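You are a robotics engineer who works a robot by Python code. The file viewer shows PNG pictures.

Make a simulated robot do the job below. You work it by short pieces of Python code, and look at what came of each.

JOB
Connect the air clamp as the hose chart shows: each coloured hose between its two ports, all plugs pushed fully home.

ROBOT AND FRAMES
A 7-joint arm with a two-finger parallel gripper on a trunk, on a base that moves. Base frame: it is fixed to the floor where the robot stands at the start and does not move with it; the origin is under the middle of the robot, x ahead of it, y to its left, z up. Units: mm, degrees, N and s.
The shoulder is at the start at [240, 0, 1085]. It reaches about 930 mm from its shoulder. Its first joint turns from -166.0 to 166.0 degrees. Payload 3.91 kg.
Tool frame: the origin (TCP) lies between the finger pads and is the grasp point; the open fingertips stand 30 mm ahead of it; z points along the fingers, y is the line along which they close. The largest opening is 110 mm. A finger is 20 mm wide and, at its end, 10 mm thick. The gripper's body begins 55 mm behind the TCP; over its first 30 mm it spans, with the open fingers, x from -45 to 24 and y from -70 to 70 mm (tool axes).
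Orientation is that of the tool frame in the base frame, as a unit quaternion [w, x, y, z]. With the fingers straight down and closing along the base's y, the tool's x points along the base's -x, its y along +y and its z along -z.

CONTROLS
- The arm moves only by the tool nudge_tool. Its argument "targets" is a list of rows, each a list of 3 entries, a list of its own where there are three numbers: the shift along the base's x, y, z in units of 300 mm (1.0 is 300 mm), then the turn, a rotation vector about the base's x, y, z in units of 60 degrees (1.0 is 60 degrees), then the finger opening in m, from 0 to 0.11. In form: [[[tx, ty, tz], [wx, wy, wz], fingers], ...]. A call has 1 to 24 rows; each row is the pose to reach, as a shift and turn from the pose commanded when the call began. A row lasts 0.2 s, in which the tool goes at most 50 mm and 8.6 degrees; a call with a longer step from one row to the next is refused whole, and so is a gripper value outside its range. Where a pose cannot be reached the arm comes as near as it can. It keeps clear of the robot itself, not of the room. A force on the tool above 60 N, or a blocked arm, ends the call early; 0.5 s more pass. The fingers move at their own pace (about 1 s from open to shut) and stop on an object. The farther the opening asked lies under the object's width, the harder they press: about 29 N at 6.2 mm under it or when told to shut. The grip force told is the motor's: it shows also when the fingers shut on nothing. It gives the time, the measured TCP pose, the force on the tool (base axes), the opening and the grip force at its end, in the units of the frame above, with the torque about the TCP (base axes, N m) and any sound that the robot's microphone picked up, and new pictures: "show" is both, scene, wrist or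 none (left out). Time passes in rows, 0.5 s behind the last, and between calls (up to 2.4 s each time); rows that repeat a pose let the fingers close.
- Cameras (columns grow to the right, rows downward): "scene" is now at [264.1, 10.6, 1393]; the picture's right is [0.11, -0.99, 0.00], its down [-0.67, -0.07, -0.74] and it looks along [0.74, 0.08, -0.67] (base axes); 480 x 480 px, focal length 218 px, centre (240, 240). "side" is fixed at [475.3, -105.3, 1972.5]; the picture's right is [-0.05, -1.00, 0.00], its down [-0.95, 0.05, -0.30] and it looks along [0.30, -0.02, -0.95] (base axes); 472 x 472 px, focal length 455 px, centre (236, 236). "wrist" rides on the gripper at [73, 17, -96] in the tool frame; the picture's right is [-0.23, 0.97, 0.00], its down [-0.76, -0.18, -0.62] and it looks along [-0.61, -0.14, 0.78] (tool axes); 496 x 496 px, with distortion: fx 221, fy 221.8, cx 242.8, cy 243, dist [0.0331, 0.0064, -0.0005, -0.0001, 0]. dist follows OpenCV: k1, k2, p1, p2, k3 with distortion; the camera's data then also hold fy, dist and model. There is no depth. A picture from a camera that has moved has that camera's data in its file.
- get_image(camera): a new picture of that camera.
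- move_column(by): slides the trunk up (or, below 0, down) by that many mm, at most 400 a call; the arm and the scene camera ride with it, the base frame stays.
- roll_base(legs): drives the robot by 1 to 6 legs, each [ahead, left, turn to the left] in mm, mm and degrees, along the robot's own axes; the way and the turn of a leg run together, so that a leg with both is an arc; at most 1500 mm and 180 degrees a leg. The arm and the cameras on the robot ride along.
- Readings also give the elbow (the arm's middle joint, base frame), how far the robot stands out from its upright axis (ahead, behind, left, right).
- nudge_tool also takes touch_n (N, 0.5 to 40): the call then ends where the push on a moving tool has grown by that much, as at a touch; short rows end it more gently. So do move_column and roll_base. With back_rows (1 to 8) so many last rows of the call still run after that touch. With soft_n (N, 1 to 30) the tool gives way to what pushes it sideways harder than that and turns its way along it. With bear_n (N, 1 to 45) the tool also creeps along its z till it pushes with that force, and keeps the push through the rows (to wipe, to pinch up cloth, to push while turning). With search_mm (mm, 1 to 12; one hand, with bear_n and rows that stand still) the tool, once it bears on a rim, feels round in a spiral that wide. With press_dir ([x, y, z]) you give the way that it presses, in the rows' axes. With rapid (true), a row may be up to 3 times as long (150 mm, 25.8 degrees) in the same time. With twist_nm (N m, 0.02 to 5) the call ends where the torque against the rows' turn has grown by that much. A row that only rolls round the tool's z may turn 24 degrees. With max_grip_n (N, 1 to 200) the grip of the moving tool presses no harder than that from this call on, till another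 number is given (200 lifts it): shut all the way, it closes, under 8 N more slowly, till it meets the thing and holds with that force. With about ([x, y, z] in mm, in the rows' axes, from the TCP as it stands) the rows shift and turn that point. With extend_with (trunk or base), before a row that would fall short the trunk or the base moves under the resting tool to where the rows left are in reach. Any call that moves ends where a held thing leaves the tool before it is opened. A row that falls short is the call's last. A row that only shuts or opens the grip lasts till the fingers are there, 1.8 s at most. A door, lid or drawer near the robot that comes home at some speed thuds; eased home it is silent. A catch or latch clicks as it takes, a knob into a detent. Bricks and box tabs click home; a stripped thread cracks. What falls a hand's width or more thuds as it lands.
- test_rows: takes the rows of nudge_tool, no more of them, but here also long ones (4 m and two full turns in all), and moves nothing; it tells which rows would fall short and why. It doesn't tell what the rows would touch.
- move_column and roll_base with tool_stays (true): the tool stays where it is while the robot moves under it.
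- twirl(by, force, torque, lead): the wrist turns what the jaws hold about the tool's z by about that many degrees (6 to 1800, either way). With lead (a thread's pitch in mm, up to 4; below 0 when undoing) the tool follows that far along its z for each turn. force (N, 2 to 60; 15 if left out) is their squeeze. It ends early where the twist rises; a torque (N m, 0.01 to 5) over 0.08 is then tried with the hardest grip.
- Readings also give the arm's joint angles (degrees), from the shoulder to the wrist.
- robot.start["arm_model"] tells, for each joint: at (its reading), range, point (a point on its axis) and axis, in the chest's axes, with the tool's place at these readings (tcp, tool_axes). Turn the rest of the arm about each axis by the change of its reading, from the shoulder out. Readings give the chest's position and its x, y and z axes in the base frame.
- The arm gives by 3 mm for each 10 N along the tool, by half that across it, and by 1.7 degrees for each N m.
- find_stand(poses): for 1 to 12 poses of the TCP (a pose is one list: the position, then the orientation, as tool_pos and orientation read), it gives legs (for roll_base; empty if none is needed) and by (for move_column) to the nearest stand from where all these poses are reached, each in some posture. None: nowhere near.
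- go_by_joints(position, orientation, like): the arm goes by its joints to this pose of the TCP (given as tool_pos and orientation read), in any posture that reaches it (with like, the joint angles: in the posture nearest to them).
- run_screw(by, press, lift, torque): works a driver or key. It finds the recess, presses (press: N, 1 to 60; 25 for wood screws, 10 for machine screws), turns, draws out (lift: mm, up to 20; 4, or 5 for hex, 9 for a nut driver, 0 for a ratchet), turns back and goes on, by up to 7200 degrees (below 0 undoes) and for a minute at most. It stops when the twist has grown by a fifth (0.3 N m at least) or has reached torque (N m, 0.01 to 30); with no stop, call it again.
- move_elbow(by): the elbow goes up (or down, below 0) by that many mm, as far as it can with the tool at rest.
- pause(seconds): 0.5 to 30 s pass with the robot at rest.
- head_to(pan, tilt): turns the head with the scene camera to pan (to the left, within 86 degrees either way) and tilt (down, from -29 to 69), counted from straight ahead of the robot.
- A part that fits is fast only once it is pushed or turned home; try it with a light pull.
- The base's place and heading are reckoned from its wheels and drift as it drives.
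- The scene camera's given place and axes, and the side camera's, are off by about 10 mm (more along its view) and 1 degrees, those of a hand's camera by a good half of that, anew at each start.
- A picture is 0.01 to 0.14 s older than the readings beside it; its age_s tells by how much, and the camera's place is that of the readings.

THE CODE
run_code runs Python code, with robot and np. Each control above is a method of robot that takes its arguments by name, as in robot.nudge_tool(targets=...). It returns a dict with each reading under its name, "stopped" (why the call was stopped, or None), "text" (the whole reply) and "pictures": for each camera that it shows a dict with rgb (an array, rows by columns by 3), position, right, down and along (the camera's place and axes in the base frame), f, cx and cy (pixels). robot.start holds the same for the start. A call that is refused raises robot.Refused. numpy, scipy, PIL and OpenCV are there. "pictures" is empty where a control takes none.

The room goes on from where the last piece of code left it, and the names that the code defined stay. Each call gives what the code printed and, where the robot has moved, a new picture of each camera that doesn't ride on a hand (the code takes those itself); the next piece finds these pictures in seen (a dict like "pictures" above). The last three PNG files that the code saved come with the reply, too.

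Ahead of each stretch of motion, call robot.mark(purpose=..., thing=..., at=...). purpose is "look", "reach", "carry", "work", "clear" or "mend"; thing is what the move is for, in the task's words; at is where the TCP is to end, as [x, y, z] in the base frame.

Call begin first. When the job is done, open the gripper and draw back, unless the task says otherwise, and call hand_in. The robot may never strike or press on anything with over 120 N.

Request:
begin()

```text
The code runs in /workdir/runs/start0.
t: 0.0
tool_pos: [539.0, -128.0, 1201.2]
orientation: [0.0, 0.0, 1.0, 0.0]
force: [0.0, -0.1, -0.4]
torque: [0.0, 0.0, 0.03]
width: 109.9
gripper_force: 0.1
joint angles: [-40.9, 112.0, 50.4, 112.9, 51.2, 113.5, 91.7]
elbow: [503.2, 188.3, 1241.8]
trunk travel left (down, up): [-600.0, 82.0]
robot x, y, heading: [-0.8, 1.1, -0.1]
stands out: [597.0, 340.0, 340.0, 340.0]
chest position: [140.5, -0.5, 1083.6]
chest axes: [[1.0, 0.0, 0.0], [0.0, 1.0, 0.0], [0.0, 0.0, 1.0]]
head pan, tilt: [6.4, 42.1]
at 0 s; pictures: scene, side
```

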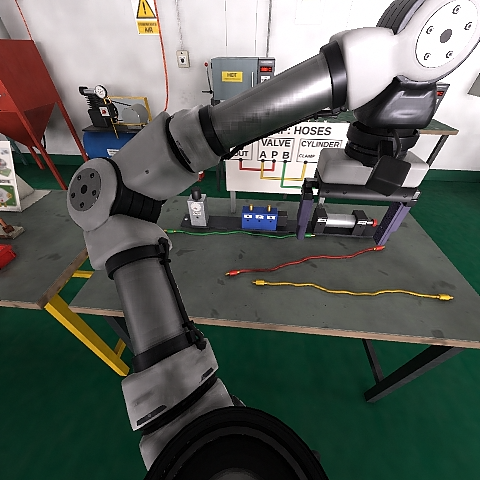

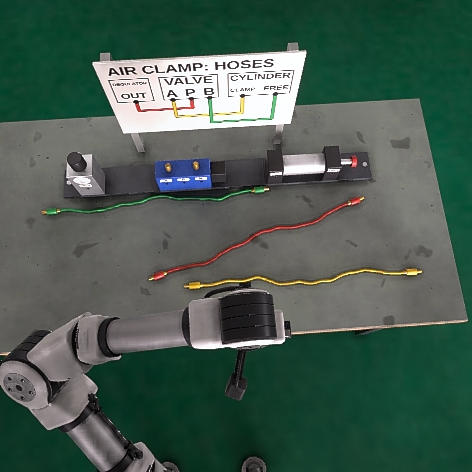

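```python
import numpy as np, cv2
from PIL import Image
print(robot.start.keys())
for k,v in robot.start.items():
    if k not in ('pictures',): print(k, v)
P=robot.start['pictures']
for c in P:
    print(c,{k:v for k,v in P[c].items() if k!='rgb'})
def crop(img,x0,y0,x1,y1,s,name):
    im=Image.fromarray(np.asarray(img).astype(np.uint8)).crop((x0,y0,x1,y1)).resize((int((x1-x0)*s),int((y1-y0)*s)),Image.LANCZOS)
    im.save(name)
crop(P['side']['rgb'],30,30,440,310,3,'a.png')
crop(P['scene']['rgb'],150,110,470,320,4,'b.png')
w=robot.get_image(camera='wrist')
print(w['text'])
Image.fromarray(w['pictures']['wrist']['rgb']).resize((992,992),Image.LANCZOS).save('c.png')
print({k:v for k,v in w['pictures']['wrist'].items() if k!='rgb'})
```

```text
dict_keys(['stopped', 'text', 't', 'tool_pos', 'orientation', 'force', 'torque', 'width', 'gripper_force', 'joint angles', 'elbow', 'trunk travel left (down, up)', 'robot x, y, heading', 'stands out', 'chest position', 'chest axes', 'head pan, tilt', 'pictures', 'arm_model'])
stopped None
text t: 0.0
tool_pos: [539.0, -128.0, 1201.2]
orientation: [0.0, 0.0, 1.0, 0.0]
force: [0.0, -0.1, -0.4]
torque: [0.0, 0.0, 0.03]
width: 109.9
gripper_force: 0.1
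joint angles: [-40.9, 112.0, 50.4, 112.9, 51.2, 113.5, 91.7]
elbow: [503.2, 188.3, 1241.8]
trunk travel left (down, up): [-600.0, 82.0]
robot x, y, heading: [-0.8, 1.1, -0.1]
stands out: [597.0, 340.0, 340.0, 340.0]
chest position: [140.5, -0.5, 1083.6]
chest axes: [[1.0, 0.0, 0.0], [0.0, 1.0, 0.0], [0.0, 0.0, 1.0]]
head pan, tilt: [6.4, 42.1]
t 0.0
tool_pos [539.0, -128.0, 1201.2]
orientation [0.0, 0.0, 1.0, 0.0]
force [0.0, -0.1, -0.4]
torque [0.0, 0.0, 0.03]
width 109.9
gripper_force 0.1
joint angles [-40.9, 112.0, 50.4, 112.9, 51.2, 113.5, 91.7]
elbow [503.2, 188.3, 1241.8]
trunk travel left (down, up) [-600.0, 82.0]
robot x, y, heading [-0.8, 1.1, -0.1]
stands out [597.0, 340.0, 340.0, 340.0]
chest position [140.5, -0.5, 1083.6]
chest axes [[1.0, 0.0, 0.0], [0.0, 1.0, 0.0], [0.0, 0.0, 1.0]]
head pan, tilt [6.4, 42.1]
arm_model {'at': [-40.89, 111.98, 50.41, 112.89, 51.2, 113.49, 91.66], 'range': [[-164.0, 164.0], [-66.0, 124.0], [-147.0, 147.0], [2.0, 147.0], [-164.0, 164.0], [-115.0, 115.0], [-172.0, 172.0]], 'point': [[100.0, 0.0, 100.0], [100.0, 0.0, 0.0], [175.7, 65.6, 40.4], [363.8, 192.5, 155.6], [394.0, 96.5, 221.8], [400.4, -127.9, 319.4], [400.4, -127.9, 249.4]], 'axis': [[0.0, 0.0, -1.0], [0.6547, -0.7559, 0.0], [0.701, 0.6071, 0.3743], [0.6352, -0.2929, -0.7147], [0.026, -0.9167, 0.3988], [0.9996, 0.0284, 0.0001], [0.0001, -0.0003, -1.0]], 'slides': [False, False, False, False, False, False, False], 'tcp': [400.4, -128.0, 114.4], 'tool_axes': [[-1.0, 0.0005, -0.0001], [0.0005, 1.0, -0.0003], [0.0001, -0.0003, -1.0]]}
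scene {'position': array([ 264.1,   10.6, 1393. ]), 'right': array([ 0.1116, -0.9938,  0.    ]), 'down': array([-0.6664, -0.0748, -0.7419]), 'along': array([ 0.7372,  0.0828, -0.6705]), 'f': 217.9, 'cx': 240.0, 'cy': 240.0, 'age_s': 0.023}
wrist {'position': array([ 469. , -110.5, 1293.4]), 'right': array([0.2276, 0.9737, 0.0021]), 'down': array([ 0.7606, -0.1791,  0.624 ]), 'along': array([ 0.6081, -0.1404, -0.7814]), 'f': 221.0, 'cx': 242.8, 'cy': 243.0, 'fy': 221.8, 'dist': array([ 0.0331,  0.0064, -0.0005, -0.0001,  0.    ]), 'model': 'radial', 'age_s': 0.023}
side {'position': array([ 475.3, -105.3, 1972.5]), 'right': array([-0.0512, -0.9987,  0.    ]), 'down': array([-0.9526,  0.0488, -0.3002]), 'along': array([ 0.2999, -0.0154, -0.9539]), 'f': 455.1, 'cx': 236.0, 'cy': 236.0, 'age_s': 0.018}
taken
{'position': array([ 469. , -110.5, 1293.4]), 'right': array([0.2276, 0.9737, 0.0021]), 'down': array([ 0.7606, -0.1791,  0.624 ]), 'along': array([ 0.6081, -0.1404, -0.7814]), 'f': 221.0, 'cx': 242.8, 'cy': 243.0, 'fy': 221.8, 'dist': array([ 0.0331,  0.0064, -0.0005, -0.0001,  0.    ]), 'model': 'radial', 'age_s': 0.023}
at 0 s; pictures: a.png, b.png, c.png
```

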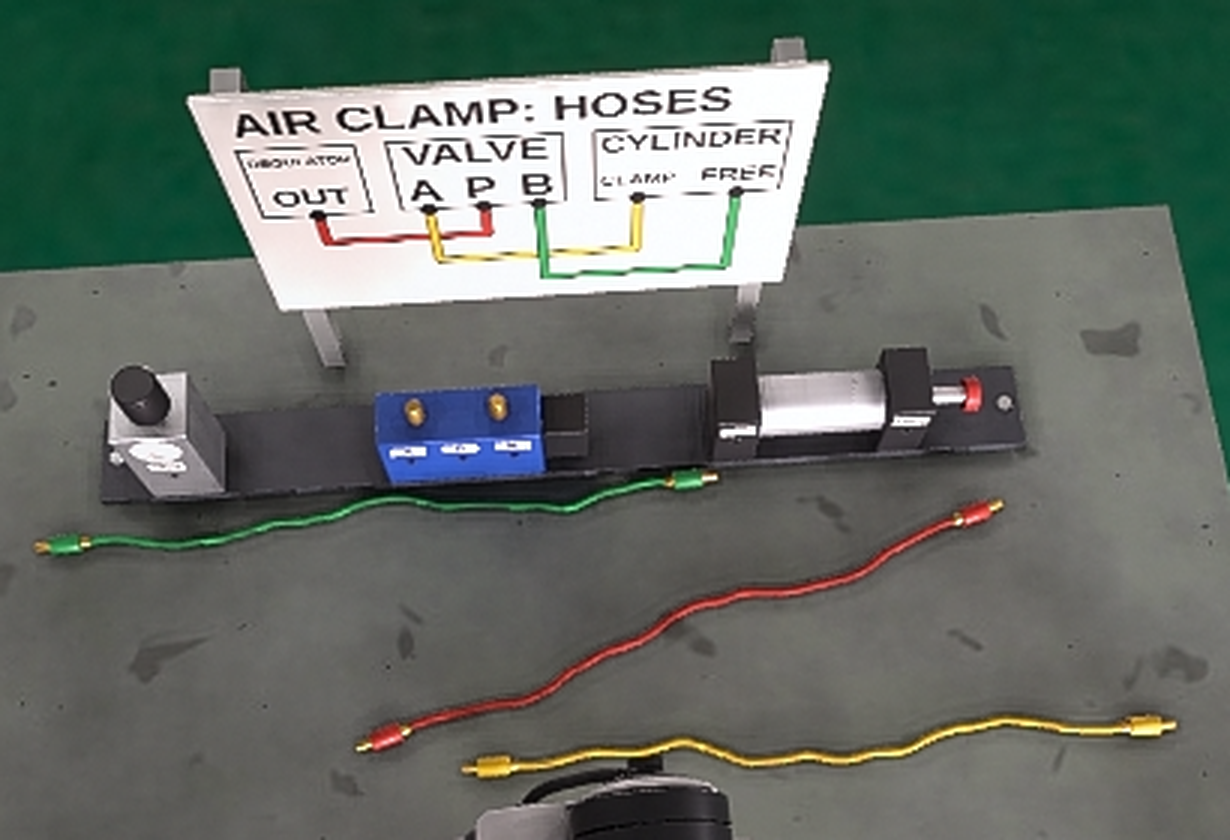

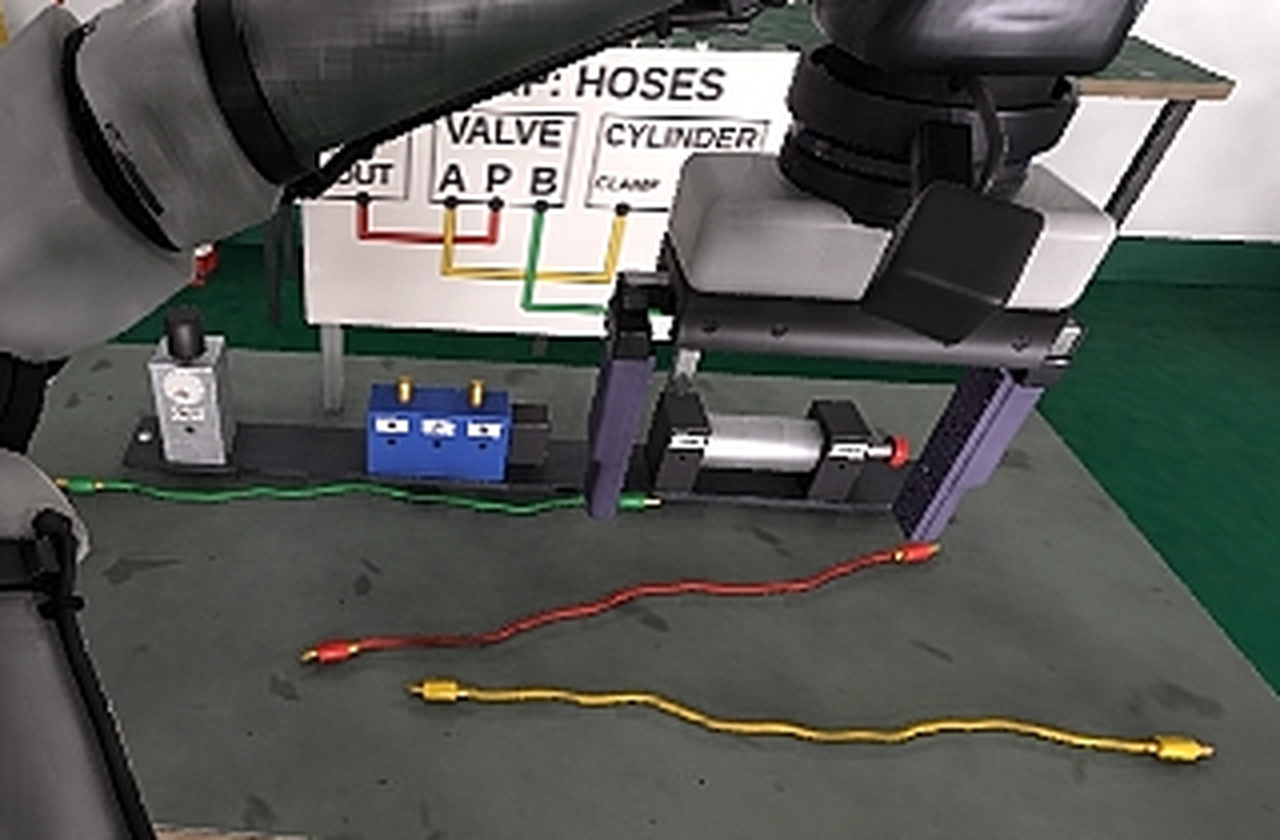

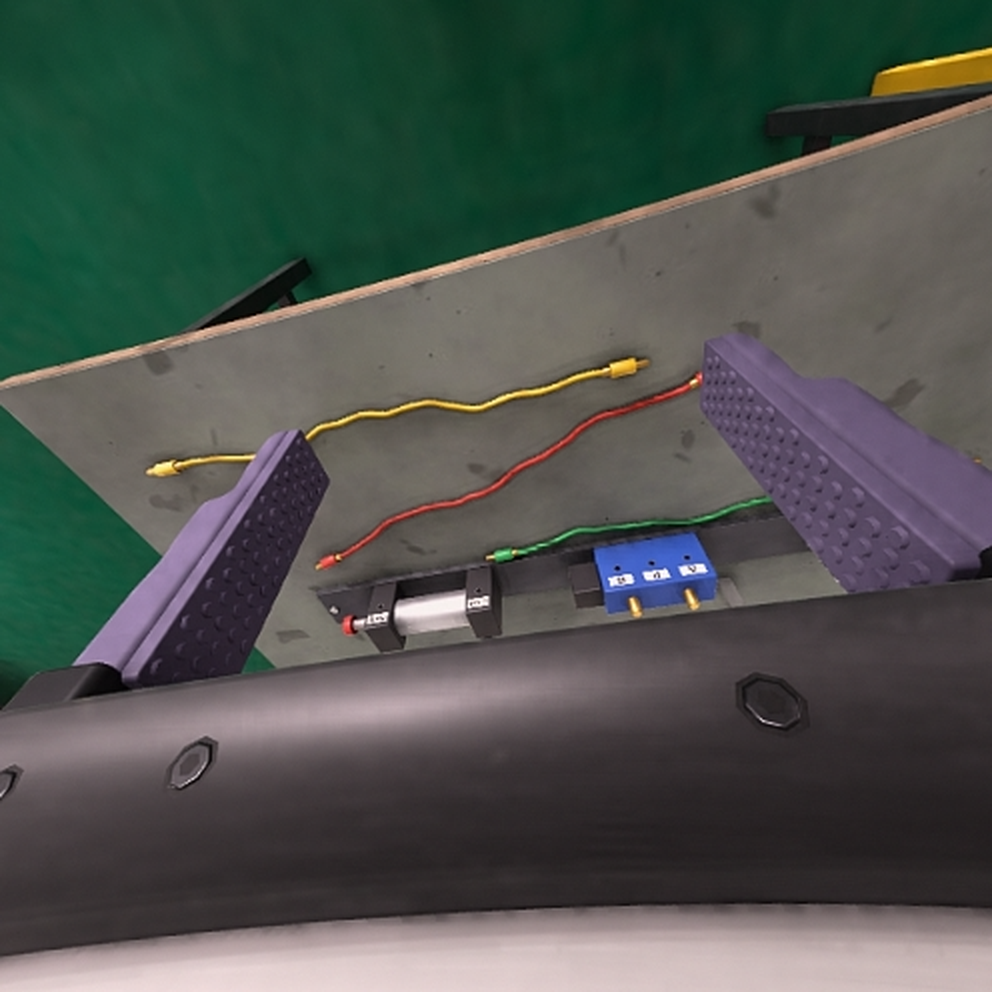

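```python
S0=P['scene']; D0=P['side']; W0=w['pictures']['wrist']
def gcrop(img,x0,y0,x1,y1,s,name=None,step=10,gain=1.0):
    im=np.asarray(img).astype(np.uint8)[y0:y1,x0:x1]
    im=cv2.resize(im,None,fx=s,fy=s,interpolation=cv2.INTER_CUBIC)
    if gain!=1.0:
        im=(255*(im/255.)**(1/gain)).astype(np.uint8)
    im=np.ascontiguousarray(im)
    if step:
        for x in range((x0//step+1)*step,x1,step):
            X=int((x-x0+0.5)*s); cv2.line(im,(X,0),(X,8),(0,255,255),1); cv2.putText(im,str(x),(X-12,20),cv2.FONT_HERSHEY_SIMPLEX,0.38,(0,255,255),1)
        for y in range((y0//step+1)*step,y1,step):
            Y=int((y-y0+0.5)*s); cv2.line(im,(0,Y),(8,Y),(0,255,255),1); cv2.putText(im,str(y),(10,Y+4),cv2.FONT_HERSHEY_SIMPLEX,0.38,(0,255,255),1)
    if name: Image.fromarray(im).save(name)
    return im
gcrop(S0['rgb'],160,180,400,250,6,'a.png',gain=1.4)
gcrop(W0['rgb'],150,260,380,335,6,'b.png',gain=1.4)
gcrop(D0['rgb'],35,135,385,225,4,'c.png',gain=1.4)
```

```text
at 0 s; pictures: a.png, b.png, c.png
```

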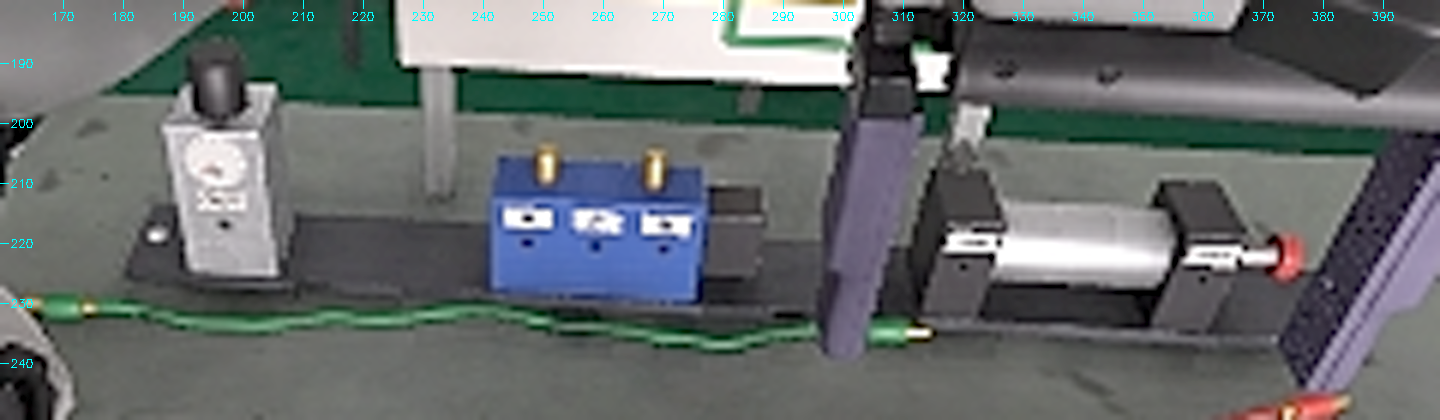

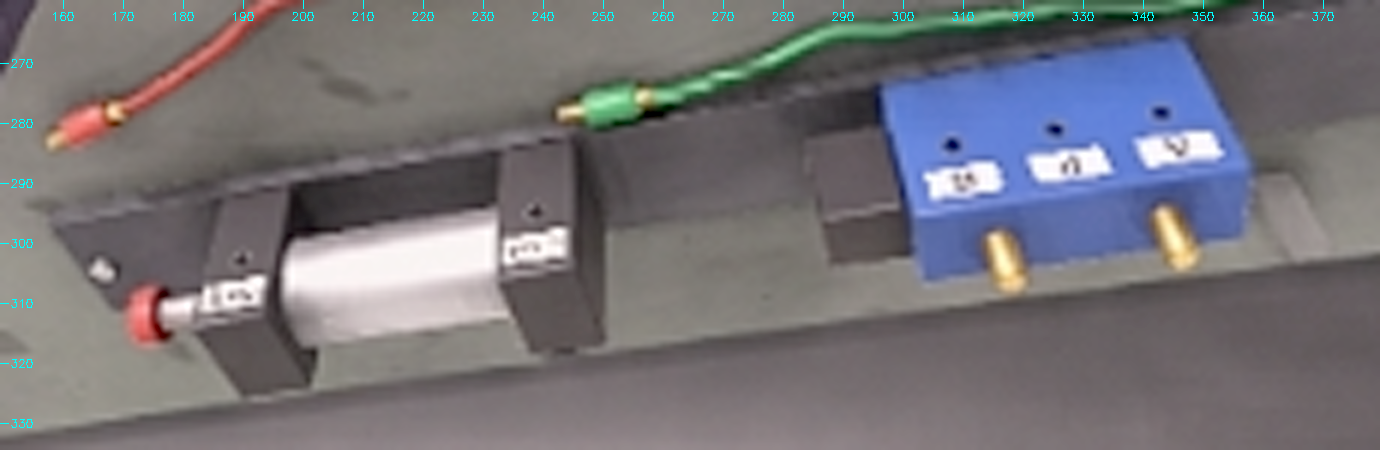

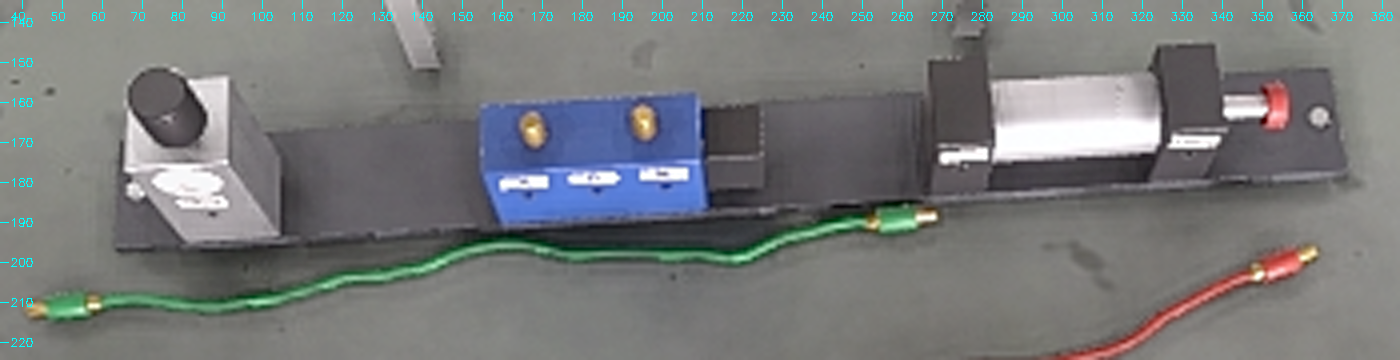

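```python
from scipy.spatial.transform import Rotation as Rot
from scipy.optimize import least_squares
def camR(c): return np.array([c['right'],c['down'],c['along']],float)
def ray(c,u,v):
    fy=c.get('fy',c['f'])
    if 'dist' in c and c['dist'] is not None:
        K=np.array([[c['f'],0,c['cx']],[0,fy,c['cy']],[0,0,1.]])
        p=cv2.undistortPoints(np.array([[[u,v]]],float),K,np.array(c['dist'],float))[0,0]
    else: p=[(u-c['cx'])/c['f'],(v-c['cy'])/fy]
    d=camR(c).T@np.array([p[0],p[1],1.]); return np.array(c['position'],float),d/np.linalg.norm(d)
def proj(c,X):
    q=(np.atleast_2d(X)-np.array(c['position']))@camR(c).T
    x=q[:,0]/q[:,2]; y=q[:,1]/q[:,2]
    if 'dist' in c and c['dist'] is not None:
        k1,k2,p1,p2,k3=c['dist']; r2=x*x+y*y; g=1+k1*r2+k2*r2*r2+k3*r2**3
        x,y=x*g+2*p1*x*y+p2*(r2+2*x*x), y*g+p1*(r2+2*y*y)+2*p2*x*y
    o=np.stack([c['f']*x+c['cx'],c.get('fy',c['f'])*y+c['cy']],1)
    return o[0] if np.ndim(X)==1 else o
def tri(obs):
    A=np.zeros((3,3));b=np.zeros(3)
    for c,(u,v) in obs:
        o,d=ray(c,u,v); M=np.eye(3)-np.outer(d,d); A+=M;b+=M@o
    X=np.linalg.solve(A,b)
    return X,[np.round(proj(c,X)-np.array(uv),1) for c,uv in obs]
def onz(c,u,v,z):
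    o,d=ray(c,u,v); return o+d*(z-o[2])/d[2]
F={'OUT':[(S0,(197,216.8)),(D0,(87.5,187.8))],
'A':[(S0,(247.3,220)),(D0,(166.5,183.3)),(W0,(343,278.2))],
'P':[(S0,(258.8,220.3)),(D0,(183.8,182)),(W0,(325.3,281))],
'B':[(S0,(270.2,220.8)),(D0,(201,181)),(W0,(308.2,283.7))],
'CL':[(S0,(320,223.8)),(D0,(275,176.8)),(W0,(238.8,294.5))],
'CR':[(S0,(360,226)),(D0,(331.8,173)),(W0,(189.7,302.7))],
'gRtip':[(S0,(314.8,235)),(D0,(268.8,188.3)),(W0,(242.5,278.5))],
'rRtip':[(S0,(384.5,246.3)),(D0,(364,197.3)),(W0,(157.8,283.3))],
'scrL':[(S0,(185.5,218.5)),(D0,(68.3,182))],
'scrR':[(D0,(364.3,163.8)),(W0,(166.7,304.3))]}
np.set_printoptions(precision=1,suppress=True,linewidth=150)
for k,o in F.items(): print(k,*tri(o))
gcrop(S0['rgb'],215,235,465,315,5,'a.png',gain=1.2)
gcrop(W0['rgb'],60,165,365,250,4,'b.png',gain=1.2)
gcrop(D0['rgb'],135,245,435,300,4,'c.png',gain=1.2)
```

```text
OUT [982.3 269.2 852.2] [array([0.8, 0.1]), array([-1.3,  0.1])]
A [981.3  57.2 862.6] [array([ 1. , -1.6]), array([-1.4, -0.4]), array([-0.8, -2.8])]
P [983.   10.4 862.8] [array([ 1. , -1.4]), array([-1.1, -0.5]), array([-0.3, -2.6])]
B [983.7 -36.  863.1] [array([ 1.1, -1.3]), array([-0.8, -0.6]), array([ 0.1, -2.5])]
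CL [ 985.3 -236.2  863.6] [array([ 1.9, -1.2]), array([ 0.2, -0.6]), array([ 2.1, -2.6])]
CR [ 984.9 -389.1  867.2] [array([ 2.3, -1.5]), array([0.9, 0.1]), array([ 3.1, -2.5])]
gRtip [ 974.7 -223.5  812.4] [array([ 1.2, -1.2]), array([ 0.6, -0.5]), array([ 1.6, -2.3])]
rRtip [ 928.8 -481.   819.8] [array([ 2.6, -1.3]), array([1. , 0.5]), array([ 3.6, -2. ])]
scrL [1022.4  338.2  808.3] [array([0.8, 0.1]), array([-1.4,  0.1])]
scrR [1014.8 -489.1  845.4] [array([1.9, 1.1]), array([1.9, 0.4])]
at 0 s; pictures: a.png, b.png, c.png
```

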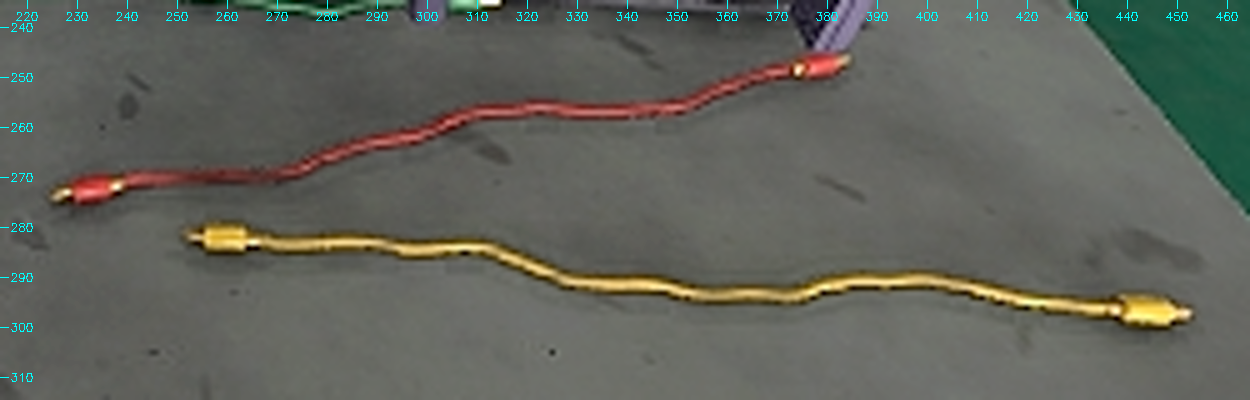

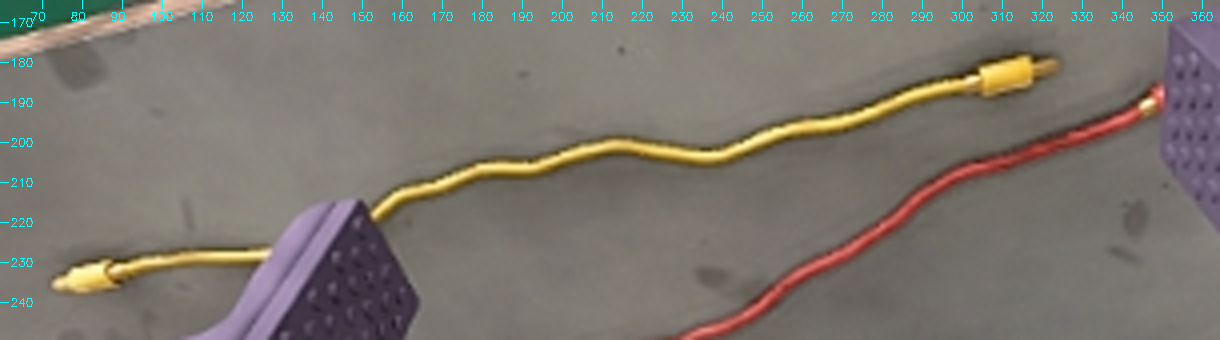

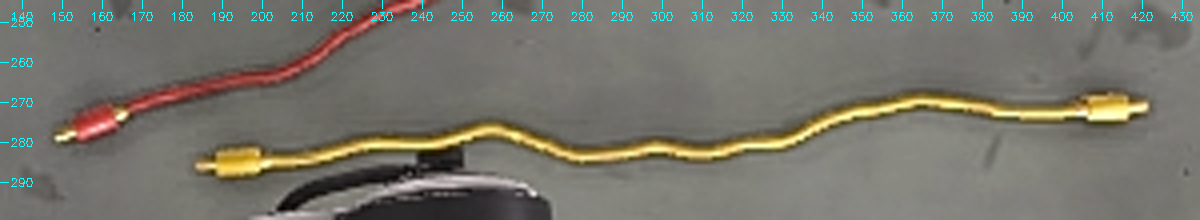

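```python
def qR(q): return Rot.from_quat([q[1],q[2],q[3],q[0]]).as_matrix()
def Rq(R):
    q=Rot.from_matrix(R).as_quat(); return [q[3],q[0],q[1],q[2]]
def adj(c,p):
    # p: 3 shift (camera axes, mm), 3 rot (camera axes, deg)
    R=camR(c); d=dict(c); d['position']=np.array(c['position'])+R.T@p[:3]
    R2=Rot.from_rotvec(np.radians(p[3:6])).as_matrix()@R
    d['right'],d['down'],d['along']=R2; return d
CAM={'S0':(S0,'scene'),'D0':(D0,'side'),'W0':(W0,'wrist')}
OBS={
'OUT':{'S0':(197,216.8),'D0':(87.5,187.8)},
'A':{'S0':(247.3,220),'D0':(166.5,183.3),'W0':(343,278.2)},
'P':{'S0':(258.8,220.3),'D0':(183.8,182),'W0':(325.3,281)},
'B':{'S0':(270.2,220.8),'D0':(201,181),'W0':(308.2,283.7)},
'CL':{'S0':(320,223.8),'D0':(275,176.8),'W0':(238.8,294.5)},
'CR':{'S0':(360,226),'D0':(331.8,173),'W0':(189.7,302.7)},
'scrL':{'S0':(185.5,218.5),'D0':(68.3,182)},
'scrR':{'D0':(364.3,163.8),'W0':(166.7,304.3)},
'gR_t':{'S0':(314.8,235),'D0':(268.8,188.3),'W0':(242.5,278.5)},
'gR_b':{'D0':(258.8,189.3),'W0':(251.3,277)},
'gR_n':{'D0':(252.8,190.3),'W0':(256.8,275.8)},
'gL_t':{'D0':(41.3,212.3)},
'gL_b':{'D0':(51.5,211.3),'S0':(170,230.7)},
'gL_n':{'D0':(58,210),'S0':(174.2,231)},
'rR_t':{'S0':(384.5,246.5),'D0':(364,197.3),'W0':(157.8,283.3)},
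'rR_b':{'S0':(378.9,247.5),'D0':(355.3,200.8),'W0':(164.2,280)},
'rR_n':{'S0':(374.1,248.3),'D0':(349,202.8),'W0':(168.3,278)},
'rL_t':{'S0':(224.9,273.9),'D0':(148.3,278.8)},
'rL_b':{'S0':(232.7,272.3),'D0':(158.5,275.5)},
'rL_n':{'S0':(238.1,271.5),'D0':(165,273.3),'W0':(346.3,191)},
'yL_t':{'S0':(251.5,281.7),'D0':(183.3,286),'W0':(324,181)},
'yL_b':{'S0':(259.7,281.9),'D0':(194.3,285.3),'W0':(311,183.5)},
'yR_t':{'S0':(453.1,297.3),'D0':(421.8,271),'W0':(72.5,235.8)},
'yR_b':{'S0':(444.3,296.9),'D0':(411.5,271.5),'W0':(81.5,233.8)},
}
def bundle(OBS,CAM,X0=None,extra=None,sig=0.4):
    names=list(OBS); 
    X=[]
    for n in names:
        if X0 and n in X0: X.append(X0[n])
        elif len(OBS[n])>1: X.append(tri([(CAM[c][0],uv) for c,uv in OBS[n].items()])[0])
        else:
            c,uv=list(OBS[n].items())[0]; X.append(onz(CAM[c][0],*uv,812))
    kinds=['scene','side','wrist']
    x0=np.r_[np.zeros(18),812.,np.ravel(X)]
    def f(x):
        cp={k:x[6*i:6*i+6] for i,k in enumerate(kinds)}; zt=x[18]
        Xs=dict(zip(names,x[19:].reshape(-1,3))); r=[]
        cs={n:adj(c,cp[k]) for n,(c,k) in CAM.items()}
        for n in names:
            for c,uv in OBS[n].items(): r+=list((proj(cs[c],Xs[n])-uv)/sig)
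            if n[0] in 'gry' and n[1] in 'LR' : r.append((Xs[n][2]-zt)/1.5)
        r+=list(cp['scene']/[6,6,10,.7,.7,.7])+list(cp['side']/[6,6,10,.7,.7,.7])+list(cp['wrist']/[3.5,3.5,5,.4,.4,.4])
        r+=[(Xs['A'][2]-Xs['P'][2])/.2,(Xs['B'][2]-Xs['P'][2])/.2,(Xs['CL'][2]-Xs['CR'][2])/.2,(Xs['scrL'][2]-Xs['scrR'][2])/.5]
        return np.array(r)
    s=least_squares(f,x0)
    x=s.x
    cov=np.linalg.inv(s.jac.T@s.jac); sd=np.sqrt(np.diag(cov))
    return {k:x[6*i:6*i+6] for i,k in enumerate(kinds)},x[18],dict(zip(names,x[19:].reshape(-1,3))),s,dict(zip(names,sd[19:].reshape(-1,3)))
cp,zt,X,s,sd=bundle(OBS,CAM)
np.set_printoptions(precision=2,suppress=True,linewidth=150)
print(cp,zt,s.cost,len(s.fun))
for n in X: print(n,X[n].round(1),sd[n].round(1))
Sa=adj(S0,cp['scene']);Da=adj(D0,cp['side']);Wa=adj(W0,cp['wrist'])
print('table front',onz(Da,466,321,zt-8),onz(Da,295,333,zt-8),onz(Sa,250,322,zt-8),onz(Sa,70,306,zt-8))
def T(d): 
    m={'S':Sa,'D':Da,'W':Wa}; r=tri([(m[k],v) for k,v in d.items()]); return r[0].round(1),r[1]
print('reg top front L',T({'S':(187,199.8),'D':(65.5,175.5)}))
print('reg top front R',T({'S':(203,200.7),'D':(92,174)}))
print('reg top back R',T({'S':(205.5,193.8),'D':(91.5,153.5)}))
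print('knob top',T({'S':(195.3,188.5),'D':(74.5,158.5)}))
print('valve top front L',T({'S':(241.3,211.8),'D':(154.3,177.3),'W':(355.5,285.5)}))
print('valve top front R',T({'S':(277.3,213.2),'D':(210,174.3),'W':(302,294.8)}))
print('brass L',T({'S':(250.6,204.5),'D':(167.3,165),'W':(346.3,302)}))
print('cyl L top front L',T({'S':(317.5,217),'D':(267.5,170),'W':(245,296)}))
print('chart bottom left',T({'S':(226.5,190.5),'D':(123.5,133)}))
print('chart top right',T({'S':(349,123),'D':(306,50.5)}))
```

```text
{'scene': array([ 3.66, -7.93, -8.73, -0.2 , -0.43, -0.13]), 'side': array([-2.85,  2.35, -2.57,  0.5 , -0.22, -0.05]), 'wrist': array([ 0.03, -2.01,  3.97, -0.05, -0.16,  0.06])} 844.3621211751117 10.075716813132793 160
OUT [950.9 250.1 892.1] [9.9 7.1 9.5]
A [953.1  48.2 891.5] [9.6 5.1 8.9]
P [954.5   3.5 891.5] [9.6 4.8 8.9]
B [955.2 -41.  891.5] [9.6 4.6 8.9]
CL [ 957.2 -232.8  891.3] [9.7 5.2 9.1]
CR [ 960.2 -381.2  891.3] [9.9 6.6 9.1]
scrL [989.  315.6 850.2] [10.8  8.2 10. ]
scrR [1001.1 -483.5  850.2] [10.9  8.2 10. ]
gR_t [ 945.3 -219.8  844.5] [9.7 5.1 9.6]
gR_b [ 944.  -192.7  844.7] [9.7 4.9 9.6]
gR_n [ 942.1 -176.3  844.9] [9.6 4.8 9.6]
gL_t [908.3 384.1 844.4] [9.6 8.9 9.6]
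gL_b [909.8 357.3 844.4] [9.6 8.5 9.5]
gL_n [912.4 340.7 843.8] [9.6 8.3 9.5]
rR_t [ 906.8 -470.7  844.3] [9.3 7.7 9.6]
rR_b [ 897.9 -446.4  844.5] [9.2 7.4 9.6]
rR_n [ 892.8 -429.4  844.4] [9.1 7.2 9.6]
rL_t [715.  102.4 843.9] [6.6 5.1 9.5]
rL_b [722.5  77.  844.5] [6.7 4.9 9.5]
rL_n [727.3  60.2 844.7] [6.6 4.7 9.5]
yL_t [692.6  14.  844.3] [6.2 4.3 9.5]
yL_b [692.5 -12.7 844.6] [6.2 4.2 9.5]
yR_t [ 699.1 -590.7  843.9] [6.8 9.  9.4]
yR_b [ 698.3 -565.   844.2] [6.7 8.7 9.4]
table front [ 569.42 -681.98  836.36] [ 562.75 -256.11  836.36] [560.32   8.48 836.36] [553.71 533.16 836.36]
reg top front L (array([952.5, 279.4, 967.5]), [array([-0.1, -0. ]), array([ 0.2, -0. ])])
reg top front R (array([953.3, 217. , 967.1]), [array([0.2, 0. ]), array([-0.3, -0. ])])
reg top back R (array([1010.1,  221.1,  963.7]), [array([0.1, 0. ]), array([-0.1, -0. ])])
knob top (array([ 978.5,  248.4, 1002.4]), [array([0.2, 0. ]), array([-0.3, -0. ])])
valve top front L (array([959.8,  72.7, 918.9]), [array([0.1, 1. ]), array([ 0.7, -0.3]), array([1.5, 1.2])])
valve top front R (array([956.6, -64.9, 926.3]), [array([0.1, 0.7]), array([-0.6,  0.1]), array([-0. ,  1.1])])
brass L (array([978.2,  38.5, 946.5]), [array([0.3, 0.1]), array([-0.3, -0.1]), array([0.1, 0.1])])
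cyl L top front L (array([ 968.3, -216.5,  904.6]), [array([-1.1,  2.3]), array([1.2, 0.9]), array([0.5, 4.1])])
chart bottom left (array([1071.3,  147.1,  949. ]), [array([ 0., -0.]), array([ 0., -0.])])
chart top right (array([1085.5, -272.7, 1213.4]), [array([1.7, 0.2]), array([-2.5, -0.7])])
at 0 s; pictures: none, as the robot has not moved
```

```python
print('plate FR',T({'D':(371,177.5),'W':(158,294.5)}), onz(Da,371,177.5,846), onz(Wa,158,294.5,846))
print('plate FL',T({'D':(63.7,196),'S':(180.3,225.5)}), onz(Da,63.7,196,846))
def toolR(yaw,tilt,roll=0):
    # yaw: heading of the plug (0 = +x); tilt: hand leans back over the hose
    R0=np.diag([-1.,1,-1])
    return Rot.from_euler('z',yaw,degrees=True).as_matrix()@Rot.from_euler('x',roll,degrees=True).as_matrix()@Rot.from_euler('y',-tilt,degrees=True).as_matrix()@R0
print(toolR(0,20))
def head(n): 
    d=X[n+'_t']-X[n+'_b']; return np.degrees(np.arctan2(d[1],d[0]))
poses=[]
for n in ['gL','gR','rL','rR','yL','yR']:
    R=toolR(head(n),15); p=X[n+'_b']-R[:,2]*24; poses.append(list(p)+Rq(R)); print(n,round(head(n),1),p)
for n in ['OUT','A','P','B','CL','CR']:
    R=toolR(0,25 if n=='OUT' else 15); p=X[n]-[14,0,0]-R[:,2]*24; poses.append(list(p)+Rq(R))
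r=robot.find_stand(poses=[[float(v) for v in p] for p in poses]); print(r['text'])
# arm model
AM=robot.start['arm_model']
def fk(q,chest):
    R=np.eye(3); t=np.zeros(3); pts=[]
    for i in range(7):
        a=np.array(AM['axis'][i]); a=a/np.linalg.norm(a); p=np.array(AM['point'][i])
        pts.append(R@p+t+chest)
        Ri=Rot.from_rotvec(a*np.radians(q[i]-AM['at'][i])).as_matrix()
        t=t+R@(p-Ri@p); R=R@Ri
    return R@np.array(AM['tcp'])+t+chest, R@np.array(AM['tool_axes']).T, pts
print(fk(robot.start['joint angles'],np.array(robot.start['chest position'])))
```

```text
plate FR (array([ 967.1, -502. ,  833.6]), [array([0.1, 0.1]), array([0.2, 0. ])]) [ 961.97 -497.35  846.  ] [ 953.34 -491.65  846.  ]
plate FL (array([954. , 329.6, 838.9]), [array([ 0.2, -0.1]), array([-0.1, -0. ])]) [951.   327.25 846.  ]
[[-0.94  0.    0.34]
 [ 0.    1.    0.  ]
 [-0.34  0.   -0.94]]
gL 93.1 [910.13 351.14 867.56]
gR -87.4 [ 943.76 -186.53  867.85]
rL 106.5 [724.29  71.   867.67]
rR -70.0 [ 895.81 -440.6   867.66]
yL 89.9 [692.54 -18.93 867.75]
yR -88.3 [ 698.11 -558.81  867.42]
legs: [[150.0, -75.0, 0.0]]
by: 0.0
(array([ 540.83, -128.44, 1198.06]), array([[-1.,  0.,  0.],
       [ 0.,  1.,  0.],
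       [-0.,  0., -1.]]), [array([ 240.5,   -0.5, 1183.6]), array([ 240.5,   -0.5, 1083.6]), array([ 316.18,   65.1 , 1124.03]), array([ 504.22,  192.01, 1239.32]), array([ 534.39,   96.  , 1305.51]), array([ 540.75, -128.42, 1403.06]), array([ 540.78, -128.4 , 1333.06])])
at 0 s; pictures: scene, side
```

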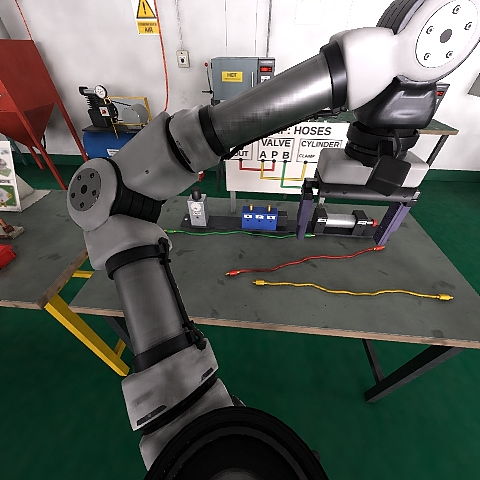

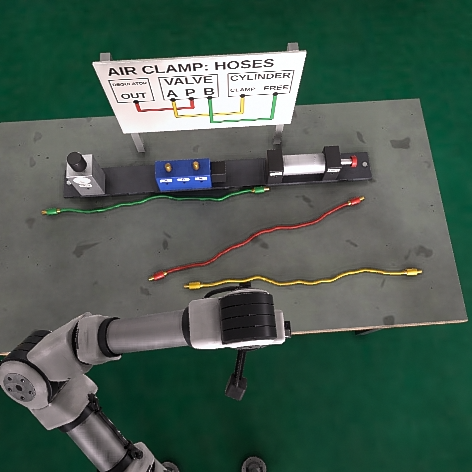

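```python
LO=np.array(AM['range'])[:,0]; HI=np.array(AM['range'])[:,1]
def ik(p,R,chest,q0,wq=0.02):
    def f(q):
        t,Rr,_=fk(q,chest)
        mid=(LO+HI)/2; half=(HI-LO)/2
        return np.r_[(t-p),Rot.from_matrix(Rr@R.T).as_rotvec()*300,wq*(q-q0)*0.3,1.5*((q-mid)/half)**4]
    s=least_squares(f,np.clip(q0,LO+.1,HI-.1),bounds=(LO,HI))
    return s.x,np.linalg.norm(s.fun[:6])
q0=np.array(robot.start['joint angles'])
np.set_printoptions(precision=0,suppress=True,linewidth=150)
for base in [(150,-75),(170,-75)]:
  chest=np.array([140.5+base[0],base[1],1085])
  print(base)
  for nm,p in zip(['gL','gR','rL','rR','yL','yR','OUT','A','P','B','CL','CR'],poses):
    q,e=ik(np.array(p[:3]),qR(p[3:]),chest,q0); print(nm,q,round(e,1),'elbow',fk(q,chest)[2][3])
np.set_printoptions(precision=2,suppress=True,linewidth=150)
```

```text
(150, -75)
gL [-68.  93.  98.  66.  99.  84.  88.] 0.0 elbow [ 557.  246. 1099.]
gR [-29. 124. 131. 115.  95.  24. 172.] 125.6 elbow [ 675.   54. 1267.]
rL [-80. 101.  98. 131.  93.  91.  22.] 0.0 elbow [ 488.  268. 1146.]
rR [ -9.  92.  95.  86.  90.  70. 172.] 7.9 elbow [ 751.  -51. 1096.]
yL [-70. 101.  98. 142.  94.  91.  19.] 0.0 elbow [ 543.  247. 1149.]
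yR [  6.  90.  93.  97.  94.  73. 164.] 0.0 elbow [ 745. -148. 1084.]
OUT [-81.  90.  88.  91.  94.  67. 170.] 0.0 elbow [ 480.  276. 1088.]
A [-65.  93.  89. 103.  96.  79. 142.] 0.0 elbow [ 572.  237. 1107.]
P [-61.  94.  89. 104.  97.  79. 136.] 0.0 elbow [ 594.  223. 1108.]
B [-57.  94.  89. 105.  97.  80. 130.] 0.0 elbow [ 617.  206. 1110.]
CL [-32.  95.  90. 100.  99.  83. 112.] 0.0 elbow [ 713.   86. 1118.]
CR [-10.  96.  92.  84.  99.  84. 106.] 0.0 elbow [ 750.  -47. 1119.]
(170, -75)
gL [-72.  93.  98.  71.  99.  85.  86.] 0.0 elbow [ 556.  256. 1101.]
gR [-31. 124. 128. 117.  95.  26. 172.] 118.3 elbow [ 691.   62. 1268.]
rL [-82. 101.  98. 135.  94.  91.  22.] 0.0 elbow [ 493.  272. 1147.]
rR [-10.  89.  92.  89.  93.  73. 171.] 0.0 elbow [ 771.  -45. 1080.]
yL [-72. 101.  98. 145.  94.  91.  17.] 0.0 elbow [ 553.  251. 1150.]
yR [  7.  90.  93. 100.  95.  73. 161.] 0.0 elbow [ 764. -151. 1085.]
OUT [-85.  90.  88.  95.  94.  67. 169.] 0.0 elbow [ 480.  280. 1088.]
A [-68.  93.  88. 107.  96.  79. 140.] 0.0 elbow [ 577.  246. 1107.]
P [-64.  94.  89. 108.  97.  80. 134.] 0.0 elbow [ 601.  232. 1109.]
B [-59.  94.  89. 109.  97.  80. 128.] 0.0 elbow [ 626.  214. 1111.]
CL [-34.  96.  90. 104.  99.  83. 109.] 0.0 elbow [ 729.   94. 1120.]
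CR [-11.  96.  92.  88.  99.  85. 103.] 0.0 elbow [ 769.  -39. 1121.]
at 0 s; pictures: none, as the robot has not moved
```

```python
def ik_e(p,R,chest,q0,ez):
    def f(q):
        t,Rr,pts=fk(q,chest)
        return np.r_[(t-p),Rot.from_matrix(Rr@R.T).as_rotvec()*300,0.02*(pts[3][2]-chest[2]-ez)]
    lo=LO.copy();hi=HI.copy();lo[6]=-400;hi[6]=400
    s=least_squares(f,np.clip(q0,lo+.1,hi-.1),bounds=(lo,hi),max_nfev=60)
    return s.x,np.linalg.norm(s.fun[:6])
np.set_printoptions(precision=0,suppress=True,linewidth=150)
extra=[]
R=toolR(-120,15); extra.append(list(np.array([900,-130,845])-R[:,2]*24)+Rq(R))
for cz in [1085,1160]:
  chest=np.array([140.5+150,-75,cz]); print(cz)
  for nm,p in zip(['gL','gR','rL','rR','yL','yR','OUT','A','P','B','CL','CR','gR2'],poses+extra):
    if nm in 'A P'.split(): continue
    q,e=ik_e(np.array(p[:3]),qR(p[3:]),chest,q0,260); print(nm,q,round(e,1),'elbow',fk(q,chest)[2][3])
np.set_printoptions(precision=2,suppress=True,linewidth=150)
```

```text
1085
gL [-53. 117. 147.  66.  51.  57.  96.] 0.1 elbow [ 608.  180. 1221.]
gR [-28. 120. 129.  91.  39.  47. 235.] 0.3 elbow [ 688.   52. 1247.]
rL [-73. 124. 112. 131.  82.  66.  24.] 0.0 elbow [ 512.  208. 1275.]
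rR [  9. 124. 143.  84.  33.  38. 196.] 0.0 elbow [ 697. -147. 1263.]
yL [-65. 124. 108. 142.  86.  67.  19.] 0.0 elbow [ 552.  186. 1277.]
yR [ 20. 124. 131.  97.  53.  38. 176.] 0.0 elbow [ 674. -206. 1267.]
OUT [-70. 124. 128.  91.  48.  34. 184.] 0.0 elbow [ 523.  207. 1268.]
B [-50. 124. 115. 105.  72.  50. 134.] 0.0 elbow [ 613.  139. 1274.]
CL [-24. 124. 119. 100.  72.  53. 114.] 0.0 elbow [ 684.   23. 1272.]
CR [  2. 124. 132.  84.  61.  54. 112.] 0.0 elbow [ 701. -112. 1267.]
gR2 [-32. 124. 133.  95.  31.  53. 277.] 0.0 elbow [ 668.   70. 1266.]
1160
gL [-52. 109. 147.  64.  57.  53.  92.] 0.1 elbow [ 619.  191. 1248.]
gR [-26. 112. 132.  89.  46.  42. 233.] 0.3 elbow [ 710.   52. 1273.]
rL [-60. 124. 131. 129.  88.  53.  17.] 0.0 elbow [ 570.  181. 1342.]
rR [ 12. 116. 147.  82.  37.  32. 194.] 0.1 elbow [ 715. -162. 1294.]
yL [-50. 124. 129. 139.  97.  55.   9.] 0.0 elbow [ 611.  146. 1343.]
yR [ 30. 122. 147.  95.  45.  25. 182.] 0.0 elbow [ 659. -255. 1323.]
OUT [-59. 123. 147.  90.  29.  21. 198.] 0.0 elbow [ 572.  186. 1333.]
B [-41. 124. 132. 105.  73.  37. 130.] 0.0 elbow [ 645.  107. 1342.]
CL [-14. 124. 136.  99.  71.  40. 112.] 0.0 elbow [ 699.  -21. 1340.]
CR [ 10. 122. 147.  83.  56.  43. 112.] 0.0 elbow [ 704. -152. 1324.]
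gR2 [-23. 121. 147.  93.  23.  44. 285.] 0.0 elbow [ 697.   36. 1318.]
at 0 s; pictures: none, as the robot has not moved
```

```python
np.set_printoptions(precision=0,suppress=True,linewidth=150)
qf=np.array([-50,95,90,100,-85,-80,-50.])
for base in [(140,0),(150,-50)]:
  chest=np.array([140.5+base[0],base[1],1085]); print(base)
  for nm,p in zip(['gL','gR','rL','rR','yL','yR','OUT','A','P','B','CL','CR','gR2'],poses+extra):
    q,e=ik_e(np.array(p[:3]),qR(p[3:]),chest,qf,80); print(nm,q,round(e,1),'elbow',fk(q,chest)[2][3])
np.set_printoptions(precision=2,suppress=True,linewidth=150)
```

```text
(140, 0)
gL [ -64.  105.  113.   76.  -96.  -75. -103.] 0.0 elbow [ 565.  301. 1165.]
gR [ -26.  105.  110.   85. -117.  -60.   37.] 0.0 elbow [ 710.  126. 1165.]
rL [ -67.  104.  100.  132.  -91.  -88. -169.] 0.0 elbow [ 548.  311. 1165.]
rR [   8.  105.  117.   69. -115.  -57.    1.] 0.0 elbow [ 724.  -79. 1165.]
yL [ -55.  104.   99.  139.  -91.  -89. -173.] 0.0 elbow [ 612.  266. 1165.]
yR [  21.  105.  112.   80. -107.  -57.   -8.] 0.0 elbow [ 696. -158. 1165.]
OUT [-77. 104. 100.  98. -93. -55. -23.] 0.0 elbow [ 494.  334. 1165.]
A [-57. 104.  97. 103. -91. -70. -48.] 0.0 elbow [ 602.  274. 1165.]
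P [-52. 103.  97. 103. -90. -71. -53.] 0.0 elbow [ 625.  254. 1165.]
B [-46. 104.  97. 103. -89. -72. -58.] 0.0 elbow [ 648.  230. 1165.]
CL [-20. 104. 100.  91. -89. -75. -72.] 0.0 elbow [ 722.   87. 1165.]
CR [  4. 105. 107.  69. -96. -75. -72.] 0.0 elbow [ 728.  -60. 1165.]
gR2 [ -35.  105.  108.   91. -120.  -68.   73.] 0.0 elbow [ 688.  172. 1165.]
(150, -50)
gL [-65. 105. 116.  71. -99. -73. -96.] 0.0 elbow [ 568.  255. 1165.]
gR [ -34.  105.  108.   90. -115.  -61.   39.] 0.0 elbow [ 701.  118. 1165.]
rL [ -76.  104.  100.  132.  -89.  -88. -162.] 0.0 elbow [ 510.  282. 1165.]
rR [  -2.  105.  111.   81. -108.  -57.   -3.] 0.0 elbow [ 743.  -70. 1165.]
yL [ -65.  104.   99.  142.  -88.  -88. -166.] 0.0 elbow [ 570.  254. 1165.]
yR [  13.  105.  107.   92. -101.  -58.  -14.] 0.0 elbow [ 726. -159. 1165.]
OUT [-80. 104. 101.  94. -97. -54. -14.] 0.0 elbow [ 487.  289. 1165.]
A [-63. 103.  97. 104. -92. -69. -42.] 0.0 elbow [ 582.  246. 1165.]
P [-58. 103.  96. 105. -90. -70. -48.] 0.0 elbow [ 604.  230. 1165.]
B [-53. 103.  96. 105. -89. -71. -53.] 0.0 elbow [ 628.  211. 1165.]
CL [-28. 104.  98.  98. -88. -75. -71.] 0.0 elbow [ 717.   84. 1165.]
CR [ -5. 104. 103.  80. -92. -76. -75.] 0.0 elbow [ 743.  -53. 1165.]
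gR2 [ -42.  104.  107.   95. -119.  -69.   76.] 0.0 elbow [ 675.  158. 1165.]
at 0 s; pictures: none, as the robot has not moved
```

```python
robot.mark(purpose='reach',thing='green hose, left plug',at=[684,-198,1201])
r=robot.roll_base(legs=[[145,-70,0]])
print(r['text'])
S1=r['pictures']['scene']
W1=robot.get_image(camera='wrist')['pictures']['wrist']
last=r
Image.fromarray(W1['rgb']).resize((992,992),Image.LANCZOS).save('a.png')
print({k:v for k,v in W1.items() if k!='rgb'})
```

```text
t: 1.7
tool_pos: [684.1, -202.5, 1200.1]
orientation: [-0.001, 0.002, 1.0, 0.0]
force: [0.4, -0.5, -0.8]
torque: [0.01, 0.0, 0.0]
width: 109.9
gripper_force: 0.0
joint angles: [-40.9, 112.0, 50.4, 112.9, 51.2, 113.5, 91.7]
elbow: [649.9, 121.0, 1241.6]
trunk travel left (down, up): [-600.0, 82.0]
robot x, y, heading: [145.8, -68.8, -0.1]
stands out: [598.0, 340.0, 340.0, 340.0]
chest position: [283.6, -73.3, 1084.2]
chest axes: [[1.0, -0.0026, -0.0005], [0.0026, 1.0, 0.0002], [0.0005, -0.0002, 1.0]]
head pan, tilt: [6.4, 42.1]
{'position': array([ 611.4, -184. , 1292.7]), 'right': array([0.23, 0.97, 0.  ]), 'down': array([ 0.76, -0.18,  0.62]), 'along': array([ 0.61, -0.14, -0.78]), 'f': 221.0, 'cx': 242.8, 'cy': 243.0, 'fy': 221.8, 'dist': array([ 0.03,  0.01, -0.  , -0.  ,  0.  ]), 'model': 'radial', 'age_s': 0.036}
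at 2 s; pictures: scene, side, a.png
```

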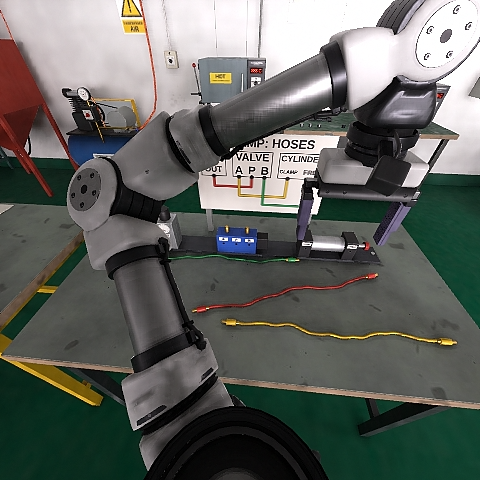

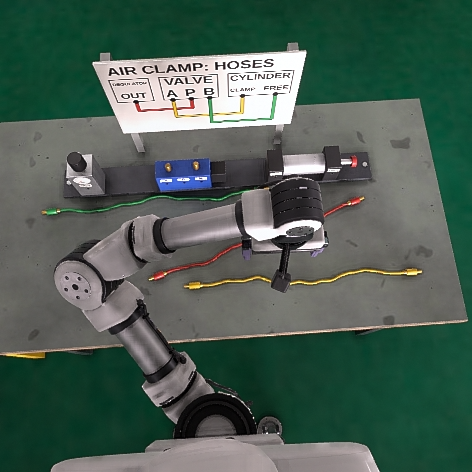

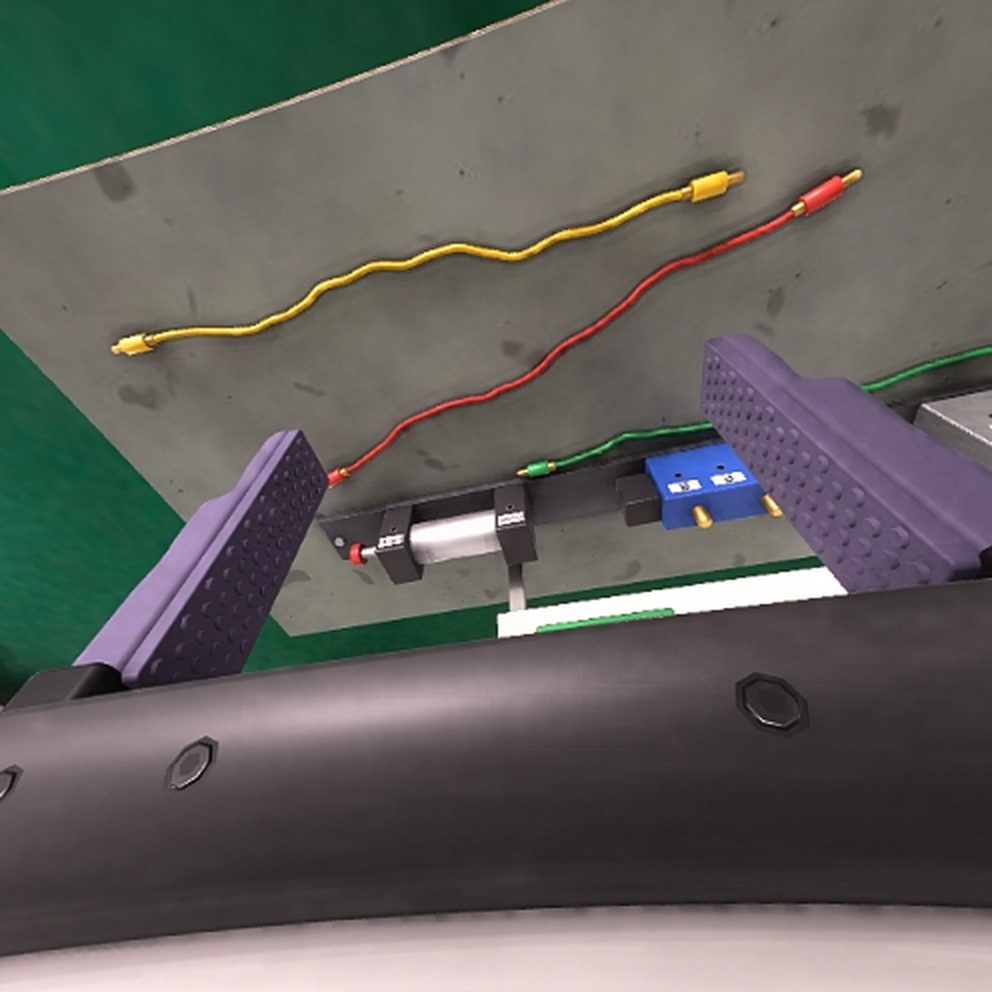

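```python
gcrop(S1['rgb'],160,215,390,285,6,'a.png',gain=1.4)
gcrop(W1['rgb'],150,205,400,300,6,'b.png',gain=1.4)
im=np.vstack([gcrop(W1['rgb'],50,75,440,185,4,gain=1.2)[:,:1400],gcrop(S1['rgb'],185,265,465,352,5,gain=1.2)[:,:1400]])
gcrop(W1['rgb'],50,75,440,185,4,gain=1.2).shape
im=np.zeros((900,1560,3),np.uint8); a=gcrop(W1['rgb'],50,75,440,185,4,gain=1.2); b=gcrop(S1['rgb'],185,265,465,352,5,gain=1.2)
im[:440]=a; im[450:450+b.shape[0],:b.shape[1]]=b
Image.fromarray(im).save('c.png')
print({k:v for k,v in S1.items() if k!='rgb'}); print({k:v for k,v in seen['scene'].items() if k!='rgb'})
g=robot.get_image(camera='wrist'); print(g.keys(), g['pictures']['wrist']['position'])
```

```text
{'position': array([ 408.6,  -62.4, 1392.9]), 'right': array([ 0.11, -0.99, -0.  ]), 'down': array([-0.67, -0.07, -0.74]), 'along': array([ 0.74,  0.08, -0.67]), 'f': 217.9, 'cx': 240.0, 'cy': 240.0, 'age_s': 0.036}
{'position': array([ 408.6,  -62.4, 1392.9]), 'right': array([ 0.11, -0.99, -0.  ]), 'down': array([-0.67, -0.07, -0.74]), 'along': array([ 0.74,  0.08, -0.67]), 'f': 217.9, 'cx': 240.0, 'cy': 240.0, 'age_s': 0.036}
dict_keys(['stopped', 'text', 'taken', 'pictures']) [ 611.4 -184.  1292.7]
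at 2 s; pictures: a.png, b.png, c.png
```

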